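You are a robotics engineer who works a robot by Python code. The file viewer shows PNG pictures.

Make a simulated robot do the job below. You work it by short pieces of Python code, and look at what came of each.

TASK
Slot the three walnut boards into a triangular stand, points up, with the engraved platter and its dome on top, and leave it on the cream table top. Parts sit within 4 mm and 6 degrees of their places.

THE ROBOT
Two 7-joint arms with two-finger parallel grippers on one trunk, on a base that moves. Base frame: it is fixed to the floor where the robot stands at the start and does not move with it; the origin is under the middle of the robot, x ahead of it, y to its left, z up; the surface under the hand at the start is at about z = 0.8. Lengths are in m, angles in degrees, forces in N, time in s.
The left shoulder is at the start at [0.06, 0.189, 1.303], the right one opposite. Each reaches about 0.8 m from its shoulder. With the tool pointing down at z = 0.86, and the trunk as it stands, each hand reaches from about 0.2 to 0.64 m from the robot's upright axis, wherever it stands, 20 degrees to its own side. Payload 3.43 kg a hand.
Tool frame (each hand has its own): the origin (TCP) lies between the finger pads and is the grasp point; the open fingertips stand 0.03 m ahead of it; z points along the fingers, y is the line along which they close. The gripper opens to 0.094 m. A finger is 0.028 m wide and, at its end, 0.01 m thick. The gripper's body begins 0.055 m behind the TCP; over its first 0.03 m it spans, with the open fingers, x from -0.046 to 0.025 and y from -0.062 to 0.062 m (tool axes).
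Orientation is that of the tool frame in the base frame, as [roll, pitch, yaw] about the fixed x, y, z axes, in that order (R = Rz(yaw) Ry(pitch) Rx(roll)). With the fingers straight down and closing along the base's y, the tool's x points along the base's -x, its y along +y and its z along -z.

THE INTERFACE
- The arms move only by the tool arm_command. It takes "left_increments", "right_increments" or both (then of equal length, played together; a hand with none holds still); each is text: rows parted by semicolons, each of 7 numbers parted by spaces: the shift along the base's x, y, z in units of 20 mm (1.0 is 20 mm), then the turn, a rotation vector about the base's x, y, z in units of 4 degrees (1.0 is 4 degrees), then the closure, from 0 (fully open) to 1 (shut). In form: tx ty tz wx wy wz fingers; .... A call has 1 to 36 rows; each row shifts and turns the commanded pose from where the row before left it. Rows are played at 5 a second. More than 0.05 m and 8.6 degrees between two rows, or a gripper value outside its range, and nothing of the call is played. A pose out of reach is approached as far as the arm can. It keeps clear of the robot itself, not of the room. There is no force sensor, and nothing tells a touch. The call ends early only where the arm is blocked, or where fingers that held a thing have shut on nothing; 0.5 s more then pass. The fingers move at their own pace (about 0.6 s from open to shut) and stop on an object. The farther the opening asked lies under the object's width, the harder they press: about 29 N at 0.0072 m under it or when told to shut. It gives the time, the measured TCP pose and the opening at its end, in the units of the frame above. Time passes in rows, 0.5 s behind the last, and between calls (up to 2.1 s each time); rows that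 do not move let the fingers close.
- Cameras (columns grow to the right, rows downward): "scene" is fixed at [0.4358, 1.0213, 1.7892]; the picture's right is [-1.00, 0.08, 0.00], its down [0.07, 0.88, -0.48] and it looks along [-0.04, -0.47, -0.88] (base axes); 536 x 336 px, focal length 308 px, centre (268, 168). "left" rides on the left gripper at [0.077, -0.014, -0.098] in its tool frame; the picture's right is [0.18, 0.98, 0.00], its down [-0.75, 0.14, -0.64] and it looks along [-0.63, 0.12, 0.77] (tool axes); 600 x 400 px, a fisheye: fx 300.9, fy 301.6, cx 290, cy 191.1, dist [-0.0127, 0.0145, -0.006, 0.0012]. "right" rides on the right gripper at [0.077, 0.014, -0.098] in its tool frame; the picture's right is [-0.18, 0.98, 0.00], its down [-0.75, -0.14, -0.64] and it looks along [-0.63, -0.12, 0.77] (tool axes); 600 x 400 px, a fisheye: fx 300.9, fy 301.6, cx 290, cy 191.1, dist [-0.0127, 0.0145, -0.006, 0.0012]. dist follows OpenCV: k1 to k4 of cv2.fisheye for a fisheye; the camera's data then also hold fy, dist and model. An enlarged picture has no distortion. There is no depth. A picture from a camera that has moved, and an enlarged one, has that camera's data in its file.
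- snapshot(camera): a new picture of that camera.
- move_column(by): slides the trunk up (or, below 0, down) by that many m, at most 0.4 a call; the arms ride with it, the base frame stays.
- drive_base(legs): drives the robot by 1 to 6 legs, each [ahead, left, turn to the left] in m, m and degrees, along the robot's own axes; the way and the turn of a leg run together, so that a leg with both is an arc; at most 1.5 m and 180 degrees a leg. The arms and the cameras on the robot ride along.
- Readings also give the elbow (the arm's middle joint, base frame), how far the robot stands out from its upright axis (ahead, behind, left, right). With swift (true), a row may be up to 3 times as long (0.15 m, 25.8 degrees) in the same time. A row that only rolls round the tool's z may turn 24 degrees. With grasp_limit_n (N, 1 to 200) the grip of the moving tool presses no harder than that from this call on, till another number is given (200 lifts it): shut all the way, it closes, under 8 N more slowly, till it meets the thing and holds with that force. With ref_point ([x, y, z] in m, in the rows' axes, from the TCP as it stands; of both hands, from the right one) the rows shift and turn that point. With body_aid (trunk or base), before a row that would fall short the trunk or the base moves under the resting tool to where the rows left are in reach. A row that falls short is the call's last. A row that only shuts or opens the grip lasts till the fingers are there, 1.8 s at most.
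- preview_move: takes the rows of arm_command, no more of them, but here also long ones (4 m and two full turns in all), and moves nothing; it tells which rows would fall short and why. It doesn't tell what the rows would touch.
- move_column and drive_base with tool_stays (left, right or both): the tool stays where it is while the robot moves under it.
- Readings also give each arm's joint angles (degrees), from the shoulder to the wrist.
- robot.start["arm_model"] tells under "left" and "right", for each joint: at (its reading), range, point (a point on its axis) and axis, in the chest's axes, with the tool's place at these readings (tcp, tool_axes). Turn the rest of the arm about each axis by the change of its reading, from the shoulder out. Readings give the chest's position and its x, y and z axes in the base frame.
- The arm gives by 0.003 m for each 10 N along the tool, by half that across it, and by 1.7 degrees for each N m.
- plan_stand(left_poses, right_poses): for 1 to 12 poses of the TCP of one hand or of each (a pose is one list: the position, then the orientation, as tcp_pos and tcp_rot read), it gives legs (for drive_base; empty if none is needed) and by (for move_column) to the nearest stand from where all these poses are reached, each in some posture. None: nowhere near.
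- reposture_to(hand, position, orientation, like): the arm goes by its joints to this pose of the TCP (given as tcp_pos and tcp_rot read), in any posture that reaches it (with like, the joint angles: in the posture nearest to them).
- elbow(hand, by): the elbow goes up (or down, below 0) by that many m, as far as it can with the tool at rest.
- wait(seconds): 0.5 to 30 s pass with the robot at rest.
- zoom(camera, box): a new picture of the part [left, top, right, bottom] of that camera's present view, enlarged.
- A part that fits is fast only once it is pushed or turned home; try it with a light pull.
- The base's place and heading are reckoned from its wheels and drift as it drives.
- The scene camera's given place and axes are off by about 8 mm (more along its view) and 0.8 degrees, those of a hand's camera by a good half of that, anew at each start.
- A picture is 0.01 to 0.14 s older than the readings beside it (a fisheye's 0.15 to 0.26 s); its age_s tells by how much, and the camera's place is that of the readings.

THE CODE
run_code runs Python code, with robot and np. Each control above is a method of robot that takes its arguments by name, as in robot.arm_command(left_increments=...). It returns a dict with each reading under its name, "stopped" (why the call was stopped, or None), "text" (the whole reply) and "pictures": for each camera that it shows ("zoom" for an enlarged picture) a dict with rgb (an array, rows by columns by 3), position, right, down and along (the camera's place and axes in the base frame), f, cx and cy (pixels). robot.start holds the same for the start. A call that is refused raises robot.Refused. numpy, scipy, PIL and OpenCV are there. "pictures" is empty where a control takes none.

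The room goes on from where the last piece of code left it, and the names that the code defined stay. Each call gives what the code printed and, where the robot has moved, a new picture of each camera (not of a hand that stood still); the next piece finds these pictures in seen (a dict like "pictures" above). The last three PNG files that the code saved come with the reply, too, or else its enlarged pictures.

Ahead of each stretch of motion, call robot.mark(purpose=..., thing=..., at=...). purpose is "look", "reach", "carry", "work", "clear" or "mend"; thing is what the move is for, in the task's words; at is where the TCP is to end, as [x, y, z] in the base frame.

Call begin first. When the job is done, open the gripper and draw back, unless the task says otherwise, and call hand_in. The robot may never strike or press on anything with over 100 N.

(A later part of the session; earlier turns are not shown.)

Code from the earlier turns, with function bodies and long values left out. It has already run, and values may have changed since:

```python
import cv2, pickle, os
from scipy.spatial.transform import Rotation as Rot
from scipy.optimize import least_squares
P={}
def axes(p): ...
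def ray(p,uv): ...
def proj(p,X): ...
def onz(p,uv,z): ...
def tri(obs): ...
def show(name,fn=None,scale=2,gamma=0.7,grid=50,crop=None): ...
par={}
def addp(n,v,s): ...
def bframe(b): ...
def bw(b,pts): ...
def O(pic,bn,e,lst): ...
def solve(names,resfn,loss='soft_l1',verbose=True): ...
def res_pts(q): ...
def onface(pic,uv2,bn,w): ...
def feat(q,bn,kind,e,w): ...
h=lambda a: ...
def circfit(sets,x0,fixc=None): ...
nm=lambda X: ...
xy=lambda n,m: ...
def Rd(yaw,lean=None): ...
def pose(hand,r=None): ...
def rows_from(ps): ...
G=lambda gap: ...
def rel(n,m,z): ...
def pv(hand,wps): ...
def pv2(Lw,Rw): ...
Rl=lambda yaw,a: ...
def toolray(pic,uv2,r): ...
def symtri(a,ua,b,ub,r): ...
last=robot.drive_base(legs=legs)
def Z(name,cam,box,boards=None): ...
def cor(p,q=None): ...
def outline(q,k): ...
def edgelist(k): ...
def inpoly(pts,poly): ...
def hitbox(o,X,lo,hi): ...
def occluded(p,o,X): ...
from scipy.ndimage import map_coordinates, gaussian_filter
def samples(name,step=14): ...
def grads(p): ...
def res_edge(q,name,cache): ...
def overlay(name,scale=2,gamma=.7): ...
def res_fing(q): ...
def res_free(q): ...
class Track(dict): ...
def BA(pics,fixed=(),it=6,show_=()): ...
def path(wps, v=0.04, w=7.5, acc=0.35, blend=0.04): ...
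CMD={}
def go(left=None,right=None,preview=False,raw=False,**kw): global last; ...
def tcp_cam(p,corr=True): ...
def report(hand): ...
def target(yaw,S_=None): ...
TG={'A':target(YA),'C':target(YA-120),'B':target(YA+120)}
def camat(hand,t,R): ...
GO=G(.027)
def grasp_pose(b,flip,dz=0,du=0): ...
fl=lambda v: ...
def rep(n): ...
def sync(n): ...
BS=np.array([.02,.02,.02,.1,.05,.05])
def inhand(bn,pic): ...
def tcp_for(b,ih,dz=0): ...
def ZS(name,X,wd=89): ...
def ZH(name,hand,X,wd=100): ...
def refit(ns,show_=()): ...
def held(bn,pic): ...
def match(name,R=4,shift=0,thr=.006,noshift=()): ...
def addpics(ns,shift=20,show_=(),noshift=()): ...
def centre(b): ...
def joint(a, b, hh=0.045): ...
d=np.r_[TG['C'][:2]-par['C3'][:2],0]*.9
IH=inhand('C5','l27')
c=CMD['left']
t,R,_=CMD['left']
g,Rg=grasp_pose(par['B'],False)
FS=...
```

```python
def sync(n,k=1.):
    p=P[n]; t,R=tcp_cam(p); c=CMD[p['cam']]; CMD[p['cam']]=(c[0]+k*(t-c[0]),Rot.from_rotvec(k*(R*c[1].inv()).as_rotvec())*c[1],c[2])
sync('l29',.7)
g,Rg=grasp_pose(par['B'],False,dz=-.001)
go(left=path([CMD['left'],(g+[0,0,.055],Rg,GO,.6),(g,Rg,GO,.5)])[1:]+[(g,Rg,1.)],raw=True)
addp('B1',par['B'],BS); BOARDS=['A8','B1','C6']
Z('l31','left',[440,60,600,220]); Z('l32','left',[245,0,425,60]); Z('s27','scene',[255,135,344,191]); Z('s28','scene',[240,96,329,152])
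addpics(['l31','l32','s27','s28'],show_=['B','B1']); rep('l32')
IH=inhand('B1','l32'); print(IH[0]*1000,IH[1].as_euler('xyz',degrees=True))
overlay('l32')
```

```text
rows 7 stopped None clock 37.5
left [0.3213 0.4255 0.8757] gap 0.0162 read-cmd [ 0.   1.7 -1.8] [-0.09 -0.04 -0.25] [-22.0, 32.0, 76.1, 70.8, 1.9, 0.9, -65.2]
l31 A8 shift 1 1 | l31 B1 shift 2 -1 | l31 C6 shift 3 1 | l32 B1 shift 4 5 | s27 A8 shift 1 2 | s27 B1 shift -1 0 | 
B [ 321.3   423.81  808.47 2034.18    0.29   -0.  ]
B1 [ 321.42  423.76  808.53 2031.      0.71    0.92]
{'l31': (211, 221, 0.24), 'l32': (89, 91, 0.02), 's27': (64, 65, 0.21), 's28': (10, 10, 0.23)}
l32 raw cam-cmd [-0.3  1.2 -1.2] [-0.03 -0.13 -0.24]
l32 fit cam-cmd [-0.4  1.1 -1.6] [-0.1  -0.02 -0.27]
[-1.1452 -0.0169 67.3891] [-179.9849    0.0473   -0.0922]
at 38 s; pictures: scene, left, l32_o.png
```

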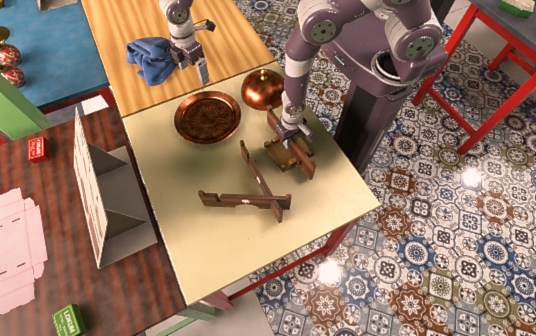

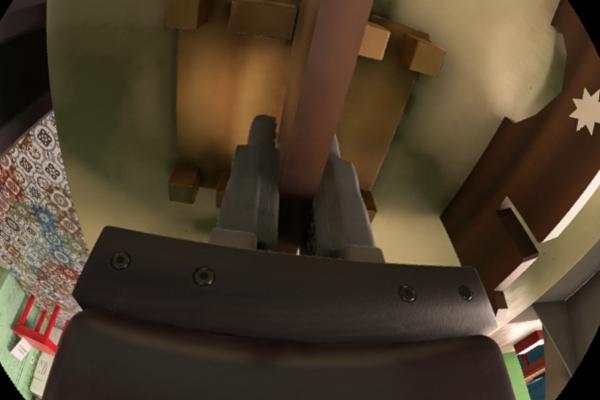

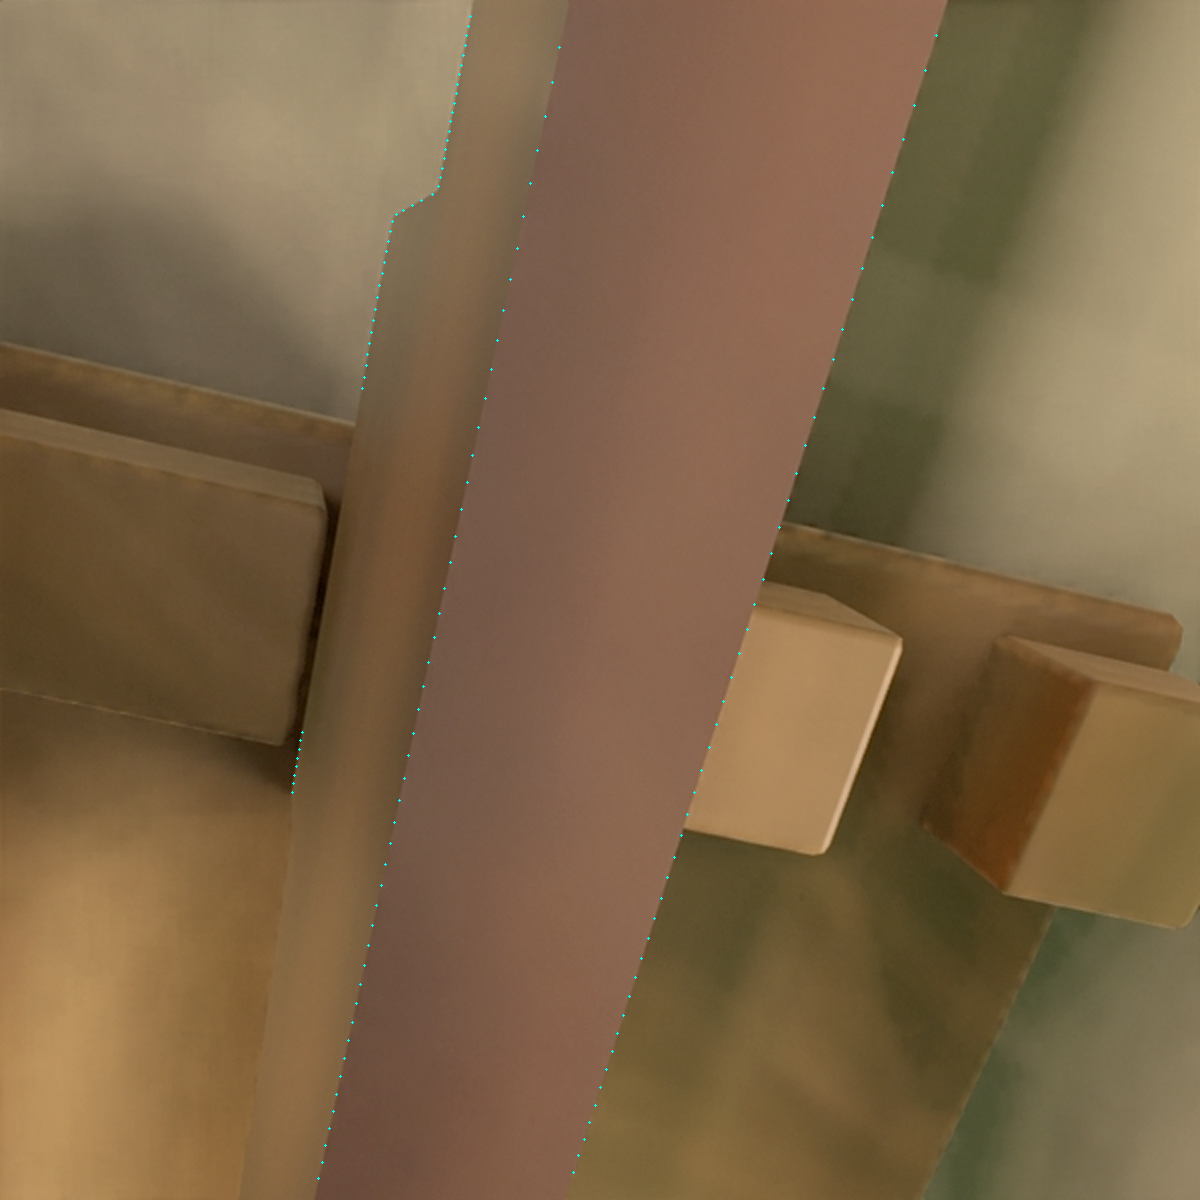

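```python
sync('l32',.6)
def targetB(a,c):
    pa=bw(np.r_[par[a][:4],0,0],[-.085,0,0])[0]; pc=bw(np.r_[par[c][:4],0,0],[.085,0,0])[0]; d=pa-pc
    print('slot distance',np.linalg.norm(d)*1000)
    return np.r_[(pa+pc)/2,np.arctan2(d[1],d[0]),0,0]
TG['B']=targetB('A8','C6')
t,R=tcp_for(TG['B'],IH); c=CMD['left']
robot.mark(purpose='carry',thing='walnut board with both slots down',at=fl(t))
ok=go(left=[(c[0]+[0,0,.142],c[1],1.,.7,.03),(t+[0,0,.15],R,1.,1,.03),(t+[0,0,.097],R,1.,.4)])
def lookB(i,a,c):
    global IH,BOARDS
    b='B%d'%i; BOARDS=[a,b,c]; ns=['lB%da'%i,'lB%db'%i,'lB%dc'%i,'sB%da'%i,'sB%db'%i,'rB%d'%i]
    Z(ns[0],'left',[245,0,425,60]); held(b,ns[0]); Z(ns[1],'left',[340,110,500,270]); Z(ns[2],'left',[400,0,560,160])
    ZS(ns[3],bw(par[c],[.085,0,.07])); ZS(ns[4],bw(par[a],[.05,0,.07])); ZH(ns[5],'right',bw(par[b],[0,0,.03]),130)
    addpics(ns,show_=[a,c,b],noshift=[b],shift=25); rep(ns[0]); print(TG['B']*1000)
    IH=inhand(b,ns[0]); print(IH[0]*1000,IH[1].as_euler('xyz',degrees=True))
    joint(a,c);joint(c,b);joint(b,a)
    overlay(ns[0]);overlay(ns[3]);overlay(ns[5])
if ok: lookB(2,'A8','C6')
```

```text
slot distance 170.29843087677534
rows 25 stopped None clock 43.0
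left [0.5183 0.5522 0.9639] gap 0.0162 read-cmd [-2.2  0.7 -0.8] [ 0.05 -0.18  0.33] [-6.6, 51.5, 39.2, 51.1, -0.1, 38.0, 37.4]
lB2a A8 shift 2 -12 | lB2b A8 shift 10 -7 | lB2b C6 shift 8 -7 | lB2c A8 shift 6 -4 | lB2c C6 shift 8 -6 | sB2a B2 shift -4 0 | sB2a C6 shift 0 0 | sB2b A8 shift 0 0 | sB2b C6 shift 0 0 | rB2 A8 shift -2 3 | rB2 B2 shift -2 6 | rB2 C6 shift 2 1 | 
A8 [ 436.78  563.98  800.37 1958.21   -0.09    0.24]
C6 [ 489.33  631.07  800.28 -134.81   -0.21   -0.04]
B2 [  520.05   552.83   896.76 -2236.55     2.89     1.47]
{'lB2a': (202, 209, 0.04), 'lB2b': (147, 185, 0.06), 'lB2c': (118, 153, 0.22), 'sB2a': (123, 132, 0.24), 'sB2b': (132, 147, 0.22), 'rB2': (108, 199, 0.01)}
lB2a raw cam-cmd [-2.6 -0.2 -0.7] [-0.04 -0.04  0.32]
lB2a fit cam-cmd [-1.4  0.5 -0.5] [-0.07 -0.12 -0.07]
[  521.2593   552.4469   800.322  -2232.9234     0.         0.    ]
[-1.1299 -0.0627 67.4396] [-179.9579   -0.02      0.0429]
A8 C6 across a / across b (low, high) [-0.34, -0.12, -0.34, -0.12] dz -0.07 angle -0.08
C6 B2 across a / across b (low, high) [-0.12, -0.66, -0.12, -0.78] dz 96.59 angle 0.42
B2 A8 across a / across b (low, high) [1.34, -0.84, 1.46, -0.95] dz -96.24 angle -0.34
at 43 s; pictures: scene, left, lB2a_o.png, sB2a_o.png, rB2_o.png
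```

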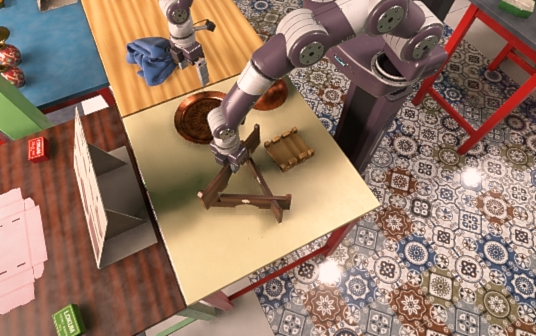

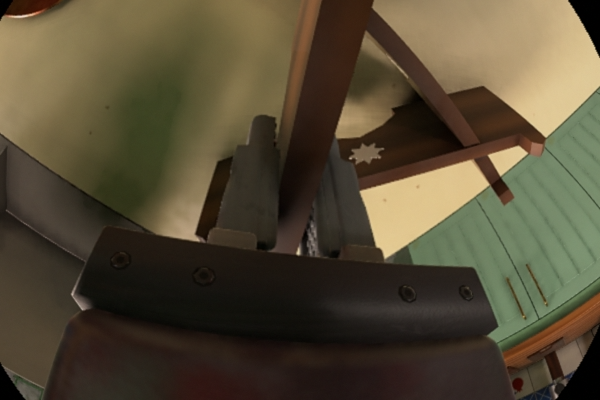

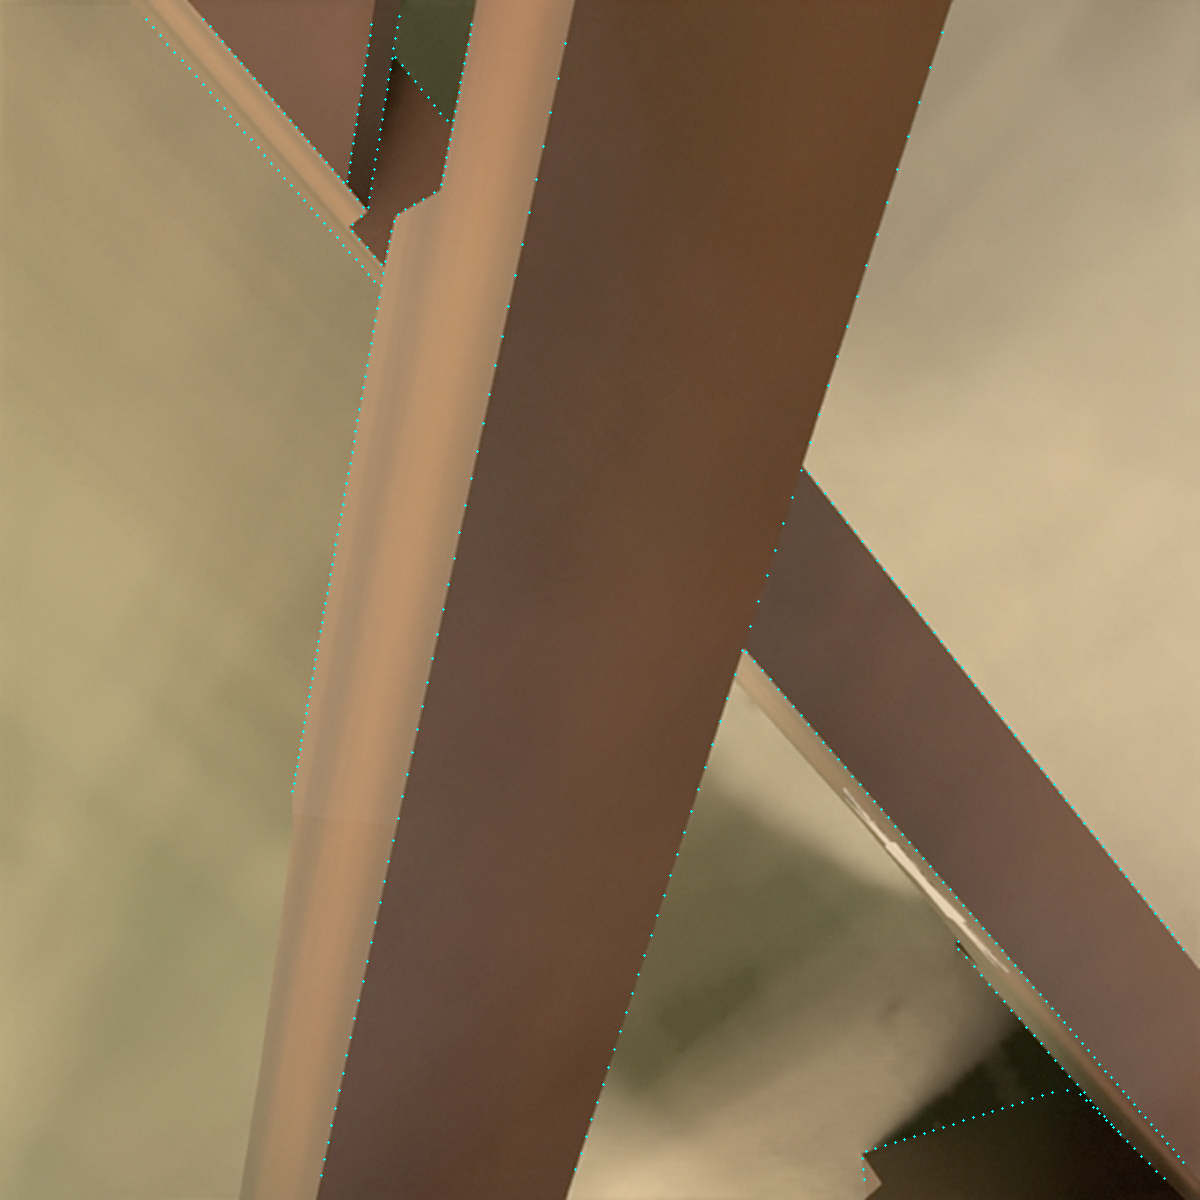

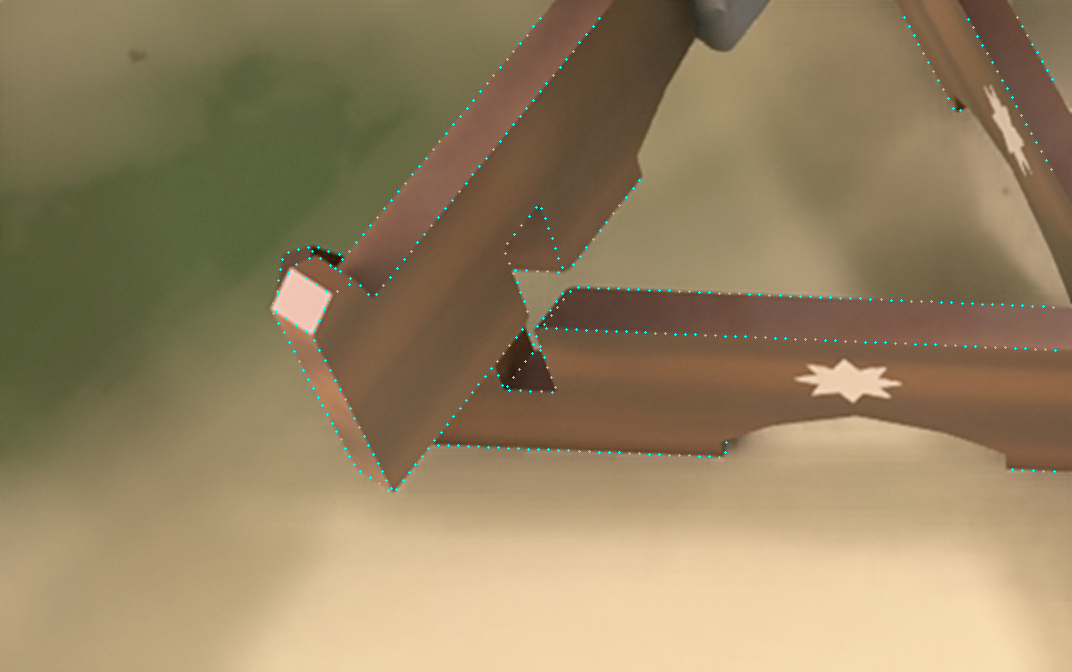

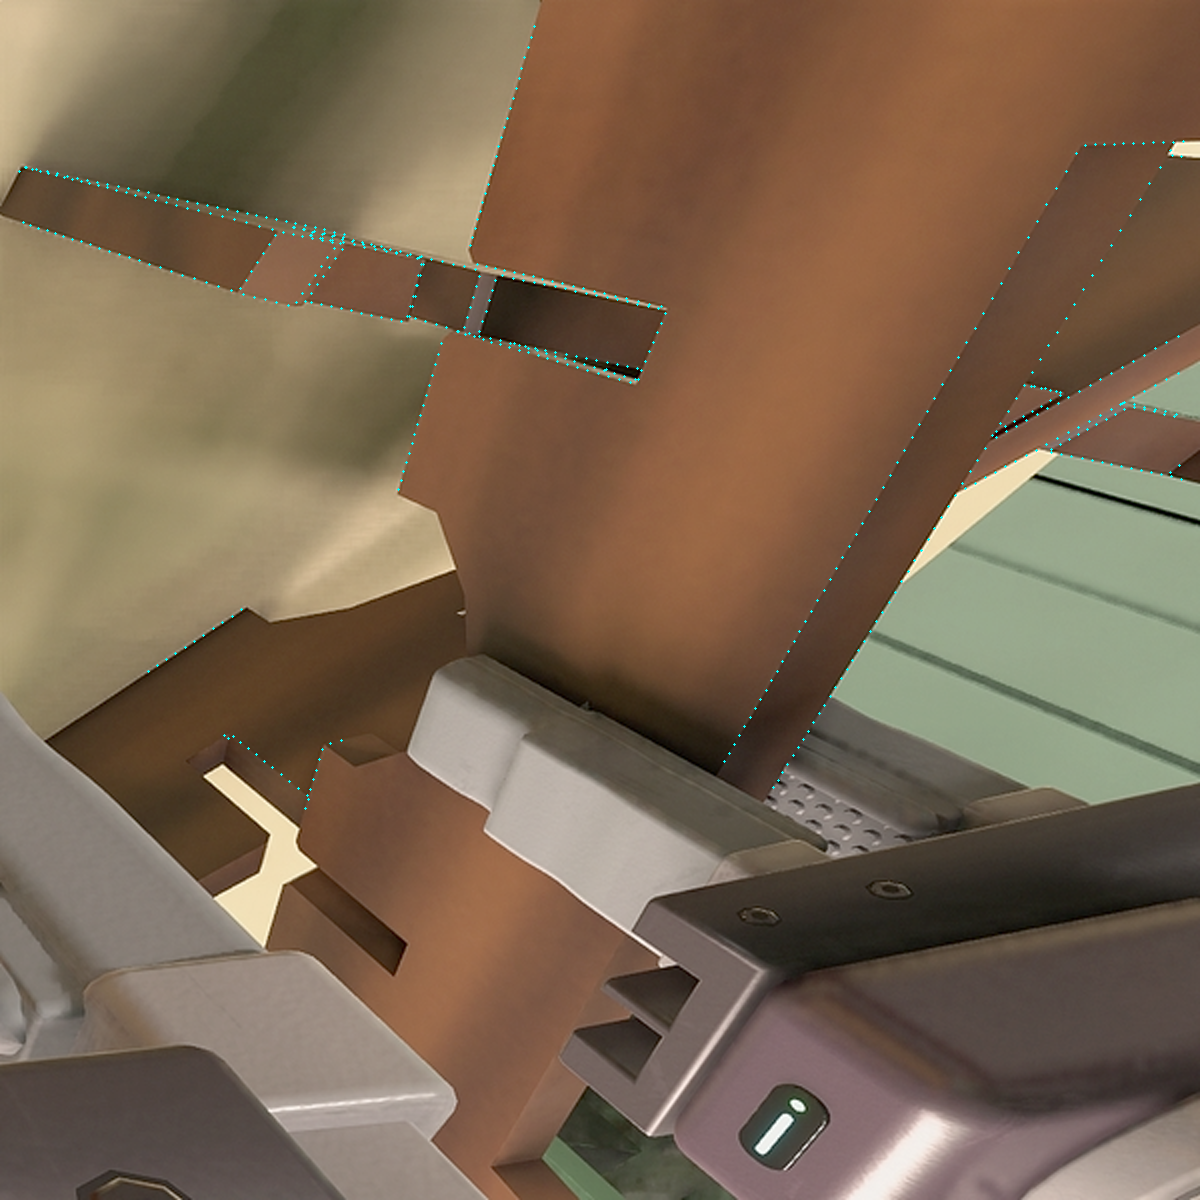

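```python
sync('lB2a',.7); TG['B']=targetB('A8','C6')
t,R=tcp_for(TG['B'],IH)
robot.mark(purpose='work',thing='walnut board with both slots down',at=fl(t))
go(left=[(t+[0,0,.092],R,1.,.15,.002),(t+[0,0,.050],R,1.,.25)])
MS=np.array([.003,.003,.001,.02,.01,.002])
addp('A9',par['A8'],MS); addp('C9',par['C6'],MS); lookB(3,'A9','C9')
```

```text
slot distance 170.32269834479575
rows 6 stopped None clock 44.7
left [0.5212 0.553  0.9187] gap 0.0162 read-cmd [0.7 1.4 0.9] [ 0.15 -0.17  0.07] [-6.6, 60.6, 37.0, 45.7, -0.2, 36.5, 37.4]
lB3a A9 shift 5 -6 | lB3b A9 shift 4 -3 | lB3b C9 shift 3 -3 | lB3c A9 shift 2 -3 | lB3c C9 shift 2 -2 | sB3a B3 shift -2 1 | sB3a C9 shift 0 0 | sB3b A9 shift 0 0 | sB3b C9 shift -1 0 | rB3 A9 shift -2 4 | rB3 B3 shift -4 10 | rB3 C9 shift 1 0 | 
A9 [ 436.77  564.04  800.41 1958.76    2.3    -1.36]
C9 [ 489.29  631.12  800.47 -134.36   -0.5    -0.62]
B3 [  522.08   553.     851.22 -2229.97     1.11    -0.7 ]
{'lB3a': (163, 170, 0.1), 'lB3b': (151, 171, 0.05), 'lB3c': (118, 146, 0.17), 'sB3a': (120, 131, 0.23), 'sB3b': (129, 143, 0.22), 'rB3': (138, 205, 0.03)}
lB3a raw cam-cmd [-0.2  0.1  0.2] [ 0.04 -0.04  0.08]
lB3a fit cam-cmd [0.8 0.6 1. ] [-0.03 -0.07  0.13]
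[  521.2261   552.461    800.3262 -2232.5292     0.         0.    ]
[-1.0821 -0.0504 67.5015] [-179.9658    0.0343    0.0294]
A9 C9 across a / across b (low, high) [-0.21, -0.13, -0.09, -0.11] dz -0.11 angle -0.07
C9 B3 across a / across b (low, high) [0.51, 0.25, 0.54, 0.23] dz 50.63 angle 0.07
B3 A9 across a / across b (low, high) [-0.49, 1.09, -0.34, 0.99] dz -50.98 angle 0.0
at 45 s; pictures: scene, left, lB3a_o.png, sB3a_o.png, rB3_o.png
```

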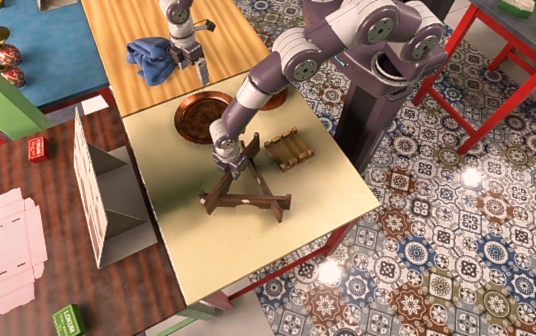

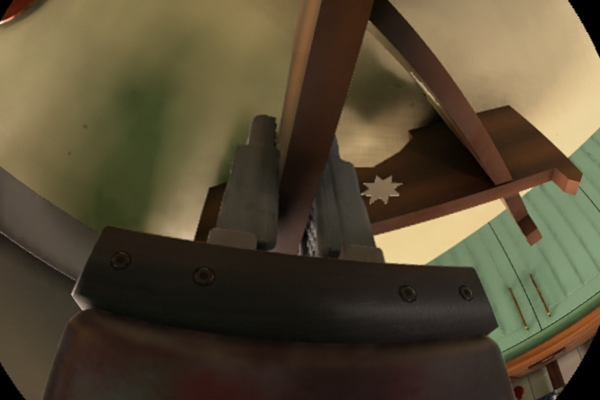

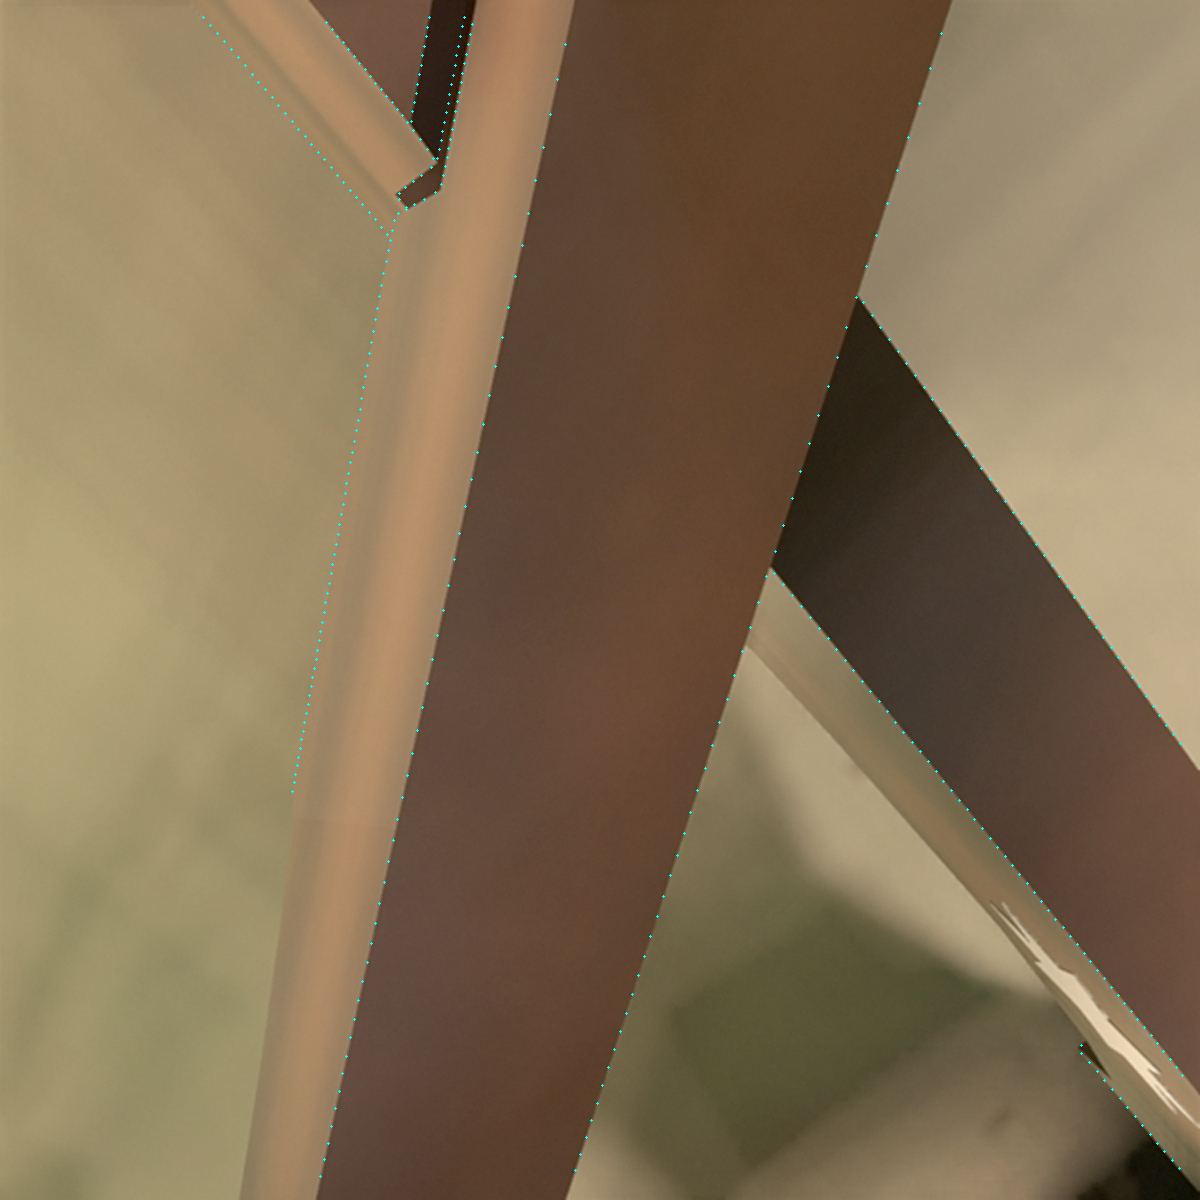

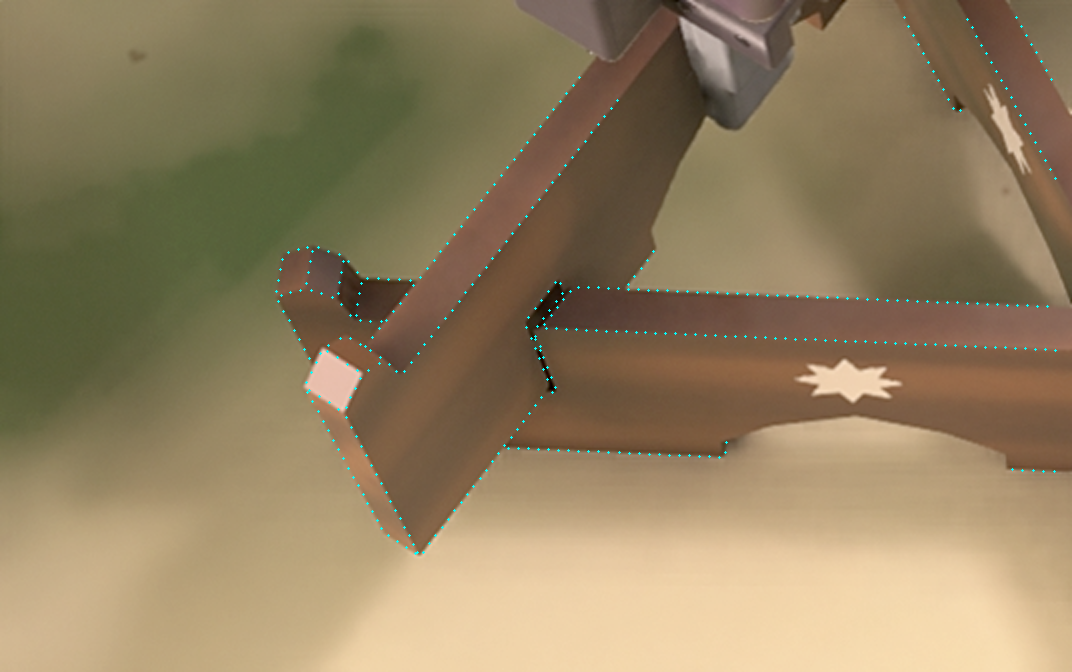

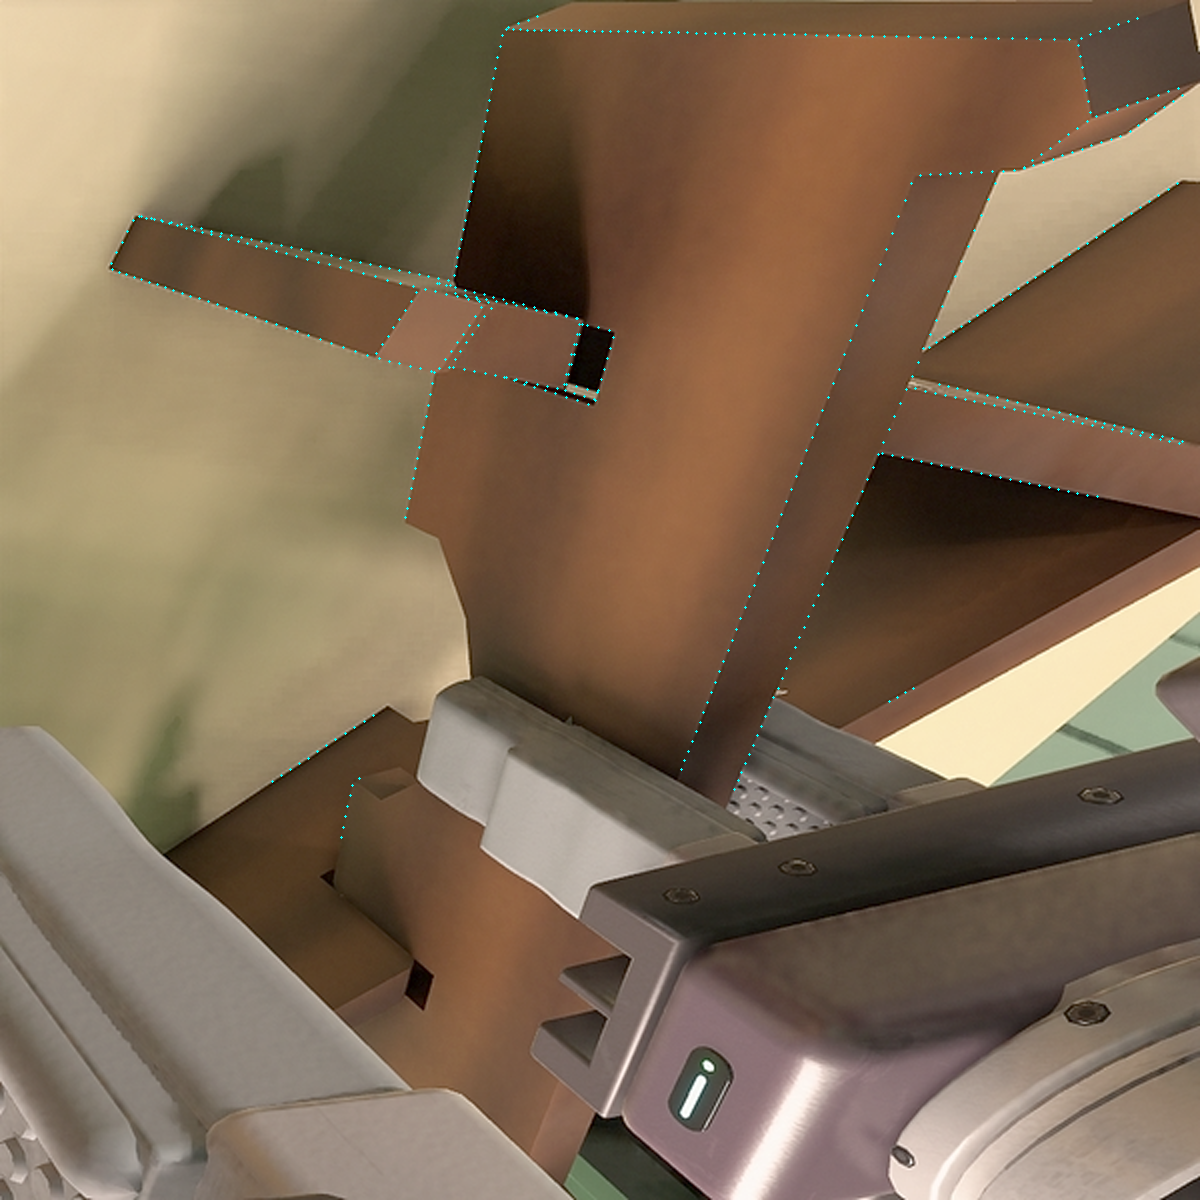

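```python
sync('lB3a',.9); TG['B']=targetB('A9','C9')
t,R=tcp_for(TG['B'],IH)
ps=path([CMD['left'],(t+[0,0,.047],R,1.,.1,.002),(t+[0,0,.038],R,1.,.1,.002),(t+[0,0,-.002],R,1.,.22)])[1:]
go(left=ps+[ps[-1]],raw=True)
addp('A10',par['A8'],MS); addp('C10',par['C6'],MS); lookB(4,'A10','C10')
```

```text
slot distance 170.28573789169008
rows 10 stopped None clock 46.8
left [0.5199 0.5491 0.8681] gap 0.0162 read-cmd [-0.6 -2.6  2.2] [0.29 0.11 0.17] [-6.9, 71.5, 33.7, 39.5, -0.6, 35.3, 38.0]
lB4a A10 shift 12 -23 | lB4b A10 shift 4 -4 | lB4b C10 shift 7 -3 | lB4c A10 shift 7 -13 | lB4c C10 shift 4 -2 | sB4a B4 shift -2 2 | sB4a C10 shift 1 -1 | sB4b A10 shift 0 -1 | sB4b C10 shift 1 0 | rB4 A10 shift -1 1 | rB4 B4 shift -2 6 | 
A10 [ 436.38  563.54  800.27 1955.49    0.67   -0.41]
C10 [ 488.66  630.92  800.55 -138.13   -0.31   -0.6 ]
B4 [  520.3    551.91   800.68 -2229.54    -5.48     0.83]
{'lB4a': (128, 167, 0.07), 'lB4b': (53, 67, 0.13), 'lB4c': (102, 115, 0.13), 'sB4a': (118, 132, 0.2), 'sB4b': (123, 141, 0.14), 'rB4': (129, 181, 0.1)}
lB4a raw cam-cmd [-1.3 -1.6  2.2] [0.29 0.12 0.1 ]
lB4a fit cam-cmd [-0.5 -0.8  2.2] [0.28 0.13 0.15]
[  521.2225   552.5445   800.4408 -2232.229      0.         0.    ]
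[-0.8223  0.0171 67.4564] [179.9968   0.1228   0.0281]
A10 C10 across a / across b (low, high) [-0.05, 0.31, -0.0, 0.33] dz 0.2 angle -0.04
C10 B4 across a / across b (low, high) [-0.33, -0.08, -0.5, 0.2] dz 0.14 angle -0.17
B4 A10 across a / across b (low, high) [-0.23, 0.03, -0.45, 0.09] dz -0.37 angle 0.21
at 47 s; pictures: scene, left, lB4a_o.png, sB4a_o.png, rB4_o.png
```

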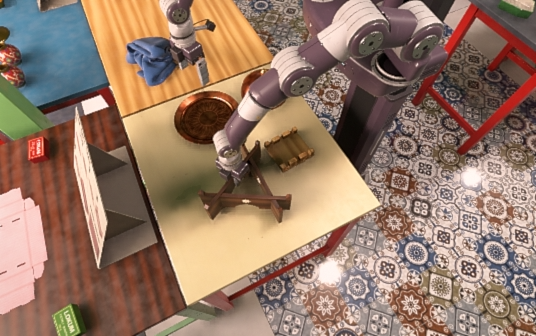

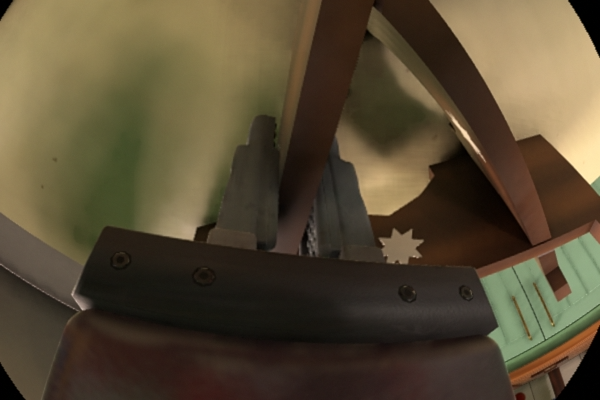

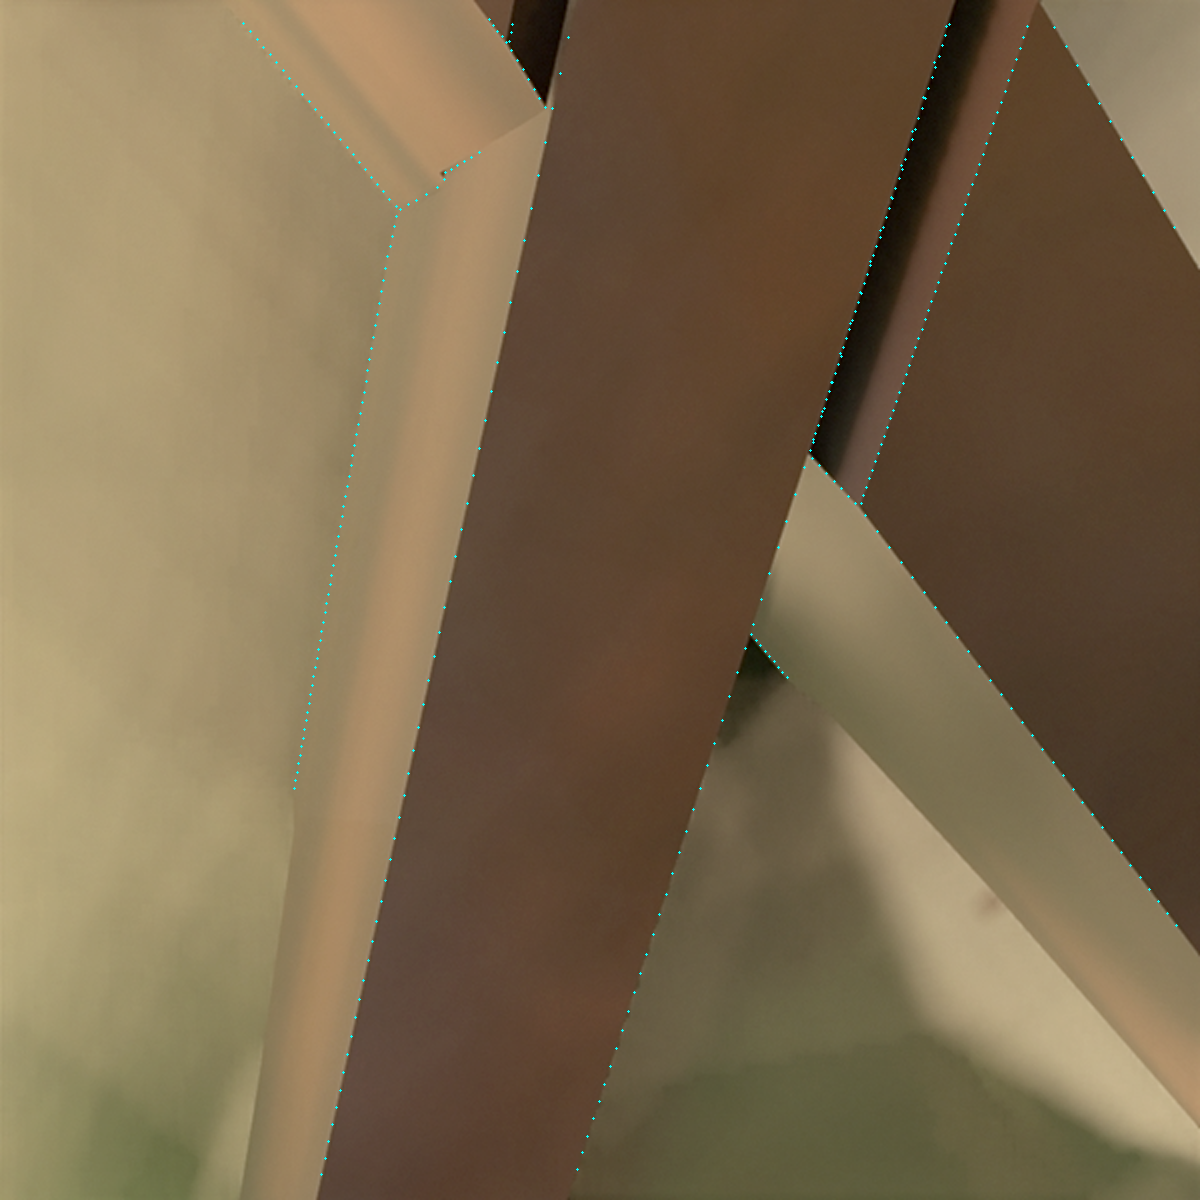

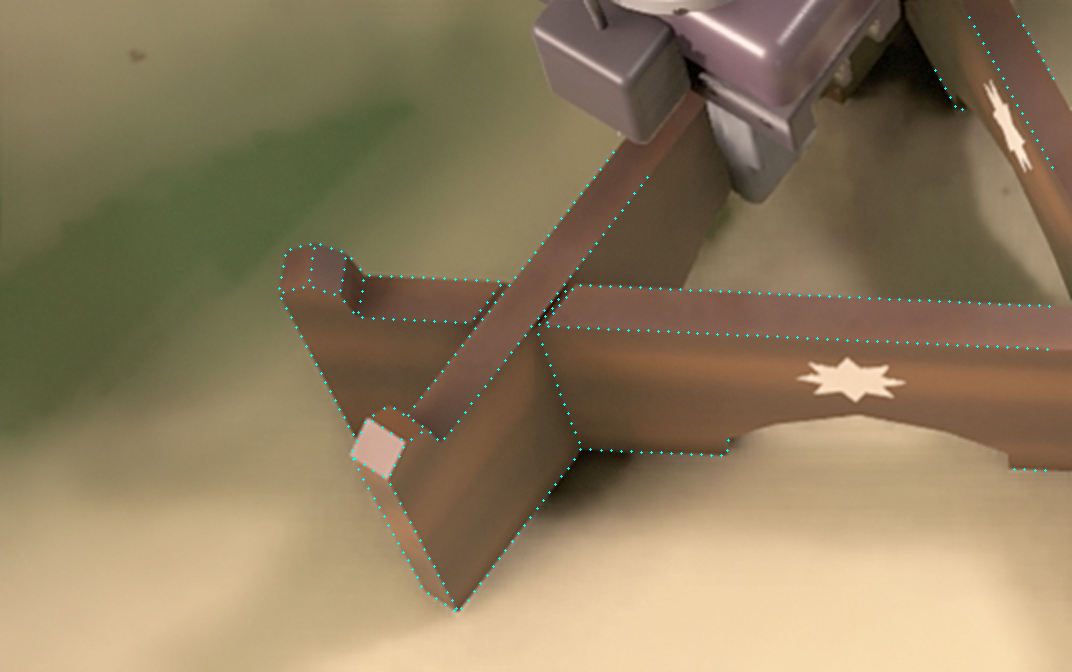

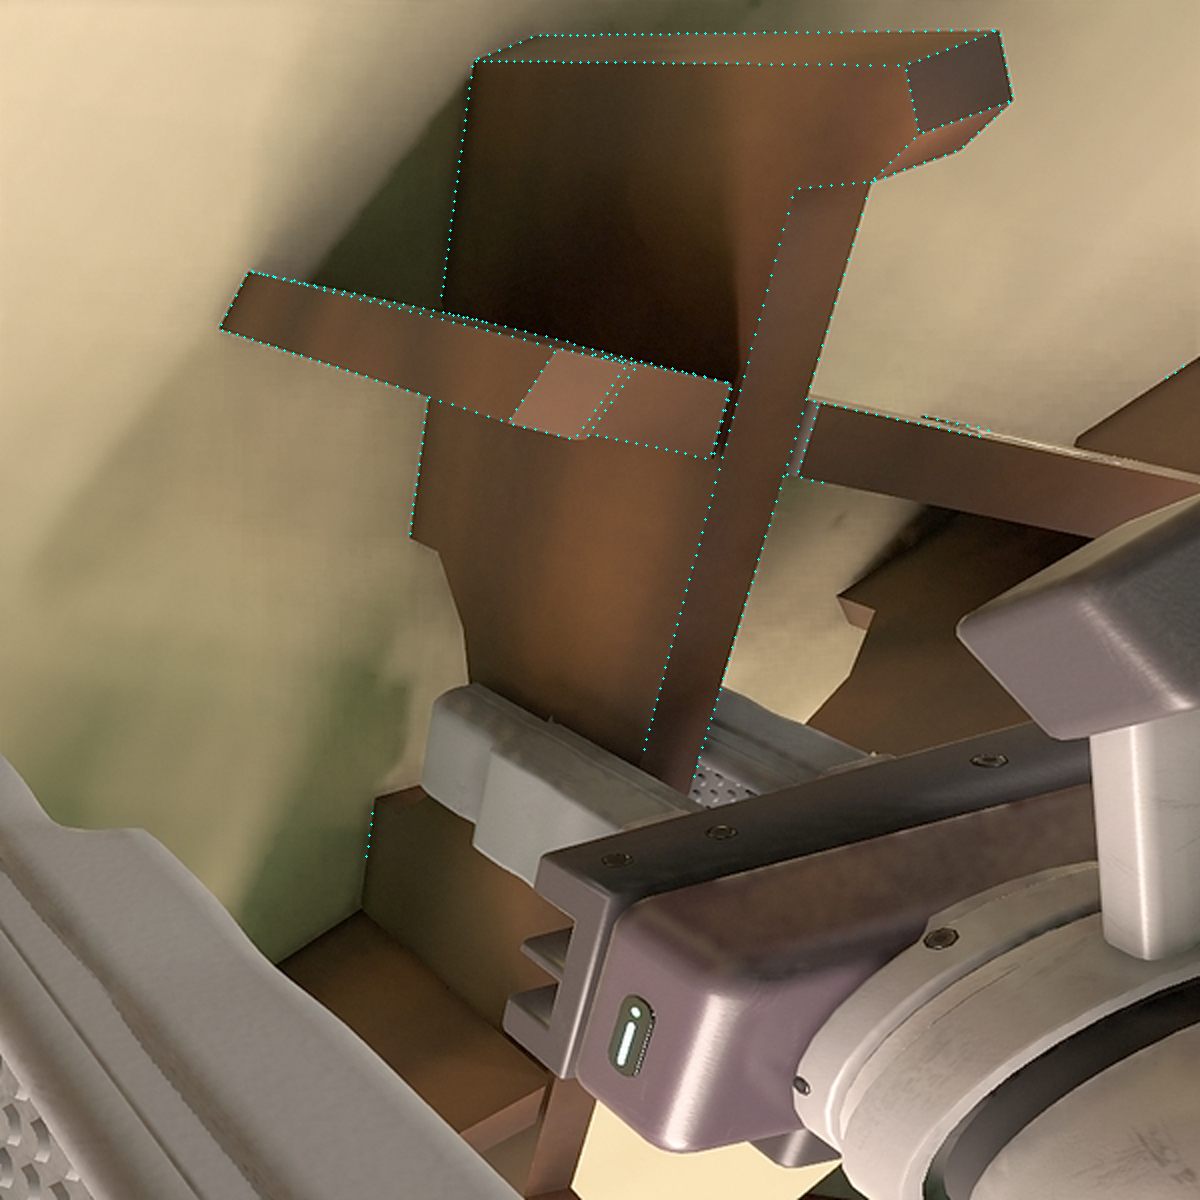

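```python
PV=['s3','r3','r4','r8','r9','r10','r11','l4','l22','r12']
def circ_vis(name,c,r,z,N=360):
    p=P[name]; cc=cor(p); a=np.linspace(0,2*np.pi,N,endpoint=False); X=np.c_[c[0]+r*np.cos(a),c[1]+r*np.sin(a),np.full(N,z)]
    U=proj(cc,X); Hh,W=p['rgb'].shape[:2]; ok=(U[:,0]>8)&(U[:,0]<W-8)&(U[:,1]>8)&(U[:,1]<Hh-8)&((X-cc['position'])@cc['along']>0)
    ok&=~occluded(p,cc['position'],X); return a[ok]
def circ_pts(name,c,r,z,R=6,outer=False):
    p=P[name]; cc=cor(p); a=circ_vis(name,c,r,z); gx,gy=grads(p)
    f=lambda a:proj(cc,np.c_[c[0]+r*np.cos(a),c[1]+r*np.sin(a),np.full(len(a),z)])
    U=f(a); T=f(a+1e-3)-U; T/=np.linalg.norm(T,axis=1)[:,None]; N=np.c_[-T[:,1],T[:,0]]
    ds=np.arange(-R,R+.01,.25); Q=U[:,None]+N[:,None]*ds[None,:,None]-.5
    g=np.linalg.norm(np.stack([map_coordinates(gx[...,k],[Q[...,1],Q[...,0]],order=1,mode='nearest')*N[:,:1]+map_coordinates(gy[...,k],[Q[...,1],Q[...,0]],order=1,mode='nearest')*N[:,1:] for k in range(3)],-1),axis=-1)
    k=g.argmax(1); ok=(k>0)&(k<len(ds)-1); return (U+N*ds[k][:,None])[ok]
def rays(name,U):
    cc=cor(P[name]); d=np.c_[(U[:,0]-cc['cx'])/cc['f'],(U[:,1]-cc['cy'])/cc['f'],np.ones(len(U))]@axes(cc).T; return cc['position'],d
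def fitcirc(names,x,Rs=(14,6,3),free=(0,1,2,3)):
    x=np.array(x,float); free=list(free)
    for R_ in Rs:
        RY=[rays(n,circ_pts(n,x[:2],x[3],x[2],R_)) for n in names]
        def f(y):
            xx=x.copy(); xx[free]=y
            return np.concatenate([(np.linalg.norm((o+d*((xx[2]-o[2])/d[:,2:]))[:,:2]-xx[:2],axis=1)-xx[3])*1000 for o,d in RY])
        r=least_squares(f,x[free],loss='cauchy',f_scale=.5,x_scale=1e-3); x[free]=r.x
    print(np.round(x*1000,2),len(r.fun),np.median(abs(r.fun))); return x
PL=fitcirc(PV,[.624,.244,.816,.134])
rs=np.arange(.085,.138,.0002); zs=np.arange(.798,.824,.0002); Mp=np.zeros((len(zs),len(rs)))
for n in ['s3','r4','r8','r10','r11','l4','l22','r3']:
    p=P[n]; cc=cor(p); gx,gy=grads(p); gm=np.sqrt((gx**2+gy**2).sum(-1)); gm=np.minimum(gm,.05)**.5
    a=np.intersect1d(circ_vis(n,PL,.133,.815,240),circ_vis(n,PL,.09,.805,240))
    for i,z in enumerate(zs):
        X=np.stack([PL[0]+rs[:,None]*np.cos(a),PL[1]+rs[:,None]*np.sin(a),np.full((len(rs),len(a)),z)],-1); U=proj(cc,X.reshape(-1,3))-.5
        Mp[i]+=map_coordinates(gm,[U[:,1],U[:,0]],order=1,mode='nearest').reshape(len(rs),-1).sum(1)
im=((Mp-Mp.min())/np.ptp(Mp))**1.5; im=cv2.applyColorMap(cv2.resize((im[::-1]*255).astype(np.uint8),None,fx=4,fy=4,interpolation=cv2.INTER_CUBIC),cv2.COLORMAP_TURBO); cv2.imwrite('prof.png',im)
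from scipy.ndimage import maximum_filter
pk=np.argwhere((Mp==maximum_filter(Mp,7)))
for i,j in sorted(pk,key=lambda ij:-Mp[ij[0],ij[1]])[:14]: print(round(rs[j]*1000,1),round(zs[i]*1000,1),round(Mp[i,j],1))
print(par['zt'],par['knob'])
```

```text
[623.31 245.11 816.27 131.5 ] 1254 0.33883631844980333
133.0 814.0 135.6
131.4 816.4 132.3
100.8 807.8 129.5
108.0 804.8 127.4
106.0 810.4 127.0
111.8 803.0 116.3
104.6 798.0 115.3
112.6 800.8 114.2
102.6 803.4 114.1
103.4 801.0 113.9
106.4 801.6 112.7
101.4 800.2 111.5
90.2 801.8 110.9
103.0 809.8 110.5
[0.8002] [0.3892 0.1284 0.9274]
at 47 s; pictures: prof.png
```

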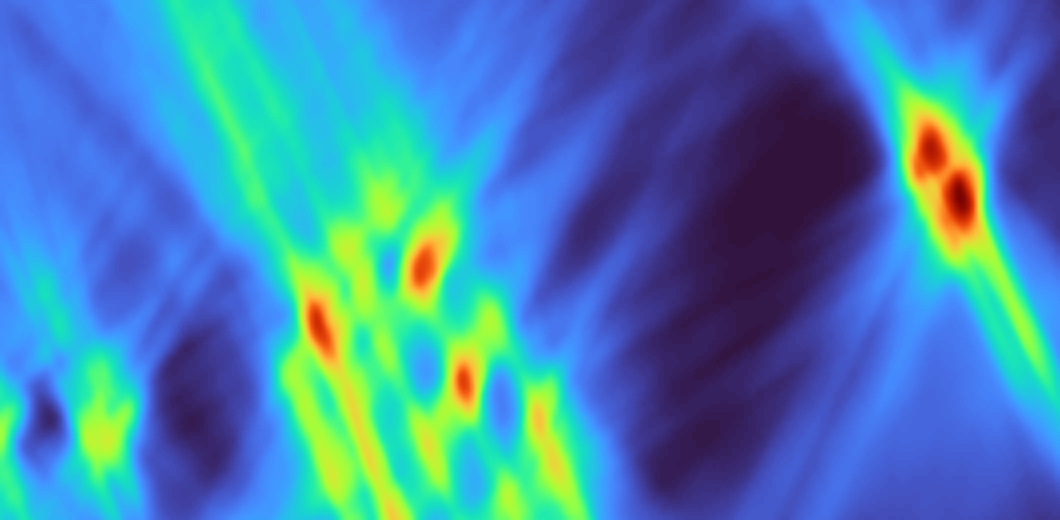

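```python
c=CMD['left']; CMD['left']=(c[0]+[-.0003,-.0005,.0008],c[1],1.); t,R,_=CMD['left']
robot.mark(purpose='clear',thing='walnut board with both slots down',at=fl(t+[0,0,.09]))
go(left=[(t+[0,0,.001],R,G(.012)),(t+[0,0,.001],R,G(.019)),(t+[0,0,.001],R,GO)],raw=True)
sync('rB4')
ya=par['A10'][3]; ea=np.array([np.cos(ya),np.sin(ya),0]); RP=Rd(np.degrees(ya)+90); RG=.1164; GP=G(.054)
gl=np.r_[PL[:2],.8335]+RG*ea; gr=np.r_[PL[:2],.8335]-RG*ea
robot.mark(purpose='reach',thing='engraved platter',at=fl(gl))
if last['left_finger_gap']>.024 and go(left=[(t+[0,0,.105],R,G(.032),.6,.03),(gl+[0,0,.135],RP,GP,1,.04),(gl+[0,0,.022],RP,GP,.6)],right=[(gr+[0,0,.135],RP,GP,.5,.05),(gr+[0,0,.022],RP,GP,.4)]):
    for k,o in (('A','A10'),('B','B4'),('C','C10')): addp(k+'11',np.r_[par[o][:4],0,0],FS)
    BOARDS=['A11','B11','C11']
    ZS('s30',bw(par['A11'],[.085,0,.05])); ZS('s31',bw(par['A11'],[-.085,0,.05])); ZS('s32',bw(par['C11'],[.085,0,.05]))
    Z('l33','left',[480,0,600,120]); Z('l34','left',[170,20,390,240]); Z('r19','right',[200,20,420,240])
    addpics(['s30','s31','s32','l33'],show_=BOARDS); rep('l33'); rep('r19')
    joint('A11','C11');joint('C11','B11');joint('B11','A11')
    overlay('l33');show('l34');show('r19')
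```

```text
rows 3 stopped None clock 47.8
left [0.5198 0.55   0.8669] gap 0.0271 read-cmd [-0.4 -1.2 -0.8] [0.21 0.17 0.17] [-6.8, 71.6, 33.6, 39.3, -0.6, 35.4, 37.9]
rows 17 stopped None clock 52.2
left [0.5793 0.3543 0.8552] gap 0.0532 read-cmd [-0.3  1.3 -0.3] [ 0.61 -0.18  0.06] [-29.8, 93.1, 11.7, 27.3, -0.8, 47.5, 30.7]
right [0.6661 0.1363 0.8556] gap 0.055 read-cmd [-0.9 -0.9  0.1] [ 0.26 -0.11  0.26] [14.3, 87.0, -1.6, 67.5, 0.5, 26.8, -15.4]
s30 A11 shift 0 -1 | s30 C11 shift 0 0 | s31 A11 shift 0 0 | s31 B11 shift 0 0 | s32 B11 shift 0 1 | s32 C11 shift 1 0 | l33 A11 shift 3 0 | l33 B11 shift 1 -1 | 
A11 [ 436.39  563.51  800.57 1955.45    0.22   -0.21]
B11 [  520.31   552.02   800.43 -2230.32     0.01     0.2 ]
C11 [ 488.57  630.91  800.34 -137.99   -0.1     0.02]
{'s30': (122, 139, 0.18), 's31': (118, 133, 0.07), 's32': (132, 148, 0.02), 'l33': (119, 130, 0.02)}
l33 raw cam-cmd [-0.9  0.4  0.1] [ 0.5  -0.21 -0.09]
l33 fit cam-cmd [-0.3  0.1  0.2] [ 0.47 -0.2  -0.05]
r19 raw cam-cmd [-0.9 -1.7 -0.1] [ 0.22 -0.02  0.22]
r19 fit cam-cmd [-0.9 -1.7 -0.1] [ 0.22 -0.02  0.22]
A11 C11 across a / across b (low, high) [-0.0, 0.29, 0.01, 0.3] dz -0.24 angle -0.05
C11 B11 across a / across b (low, high) [-0.09, -0.27, -0.1, -0.27] dz 0.11 angle -0.12
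B11 A11 across a / across b (low, high) [0.13, -0.02, 0.14, -0.04] dz 0.14 angle 0.17
at 52 s; pictures: scene, right, left, l33_o.png, l34.png, r19.png
```

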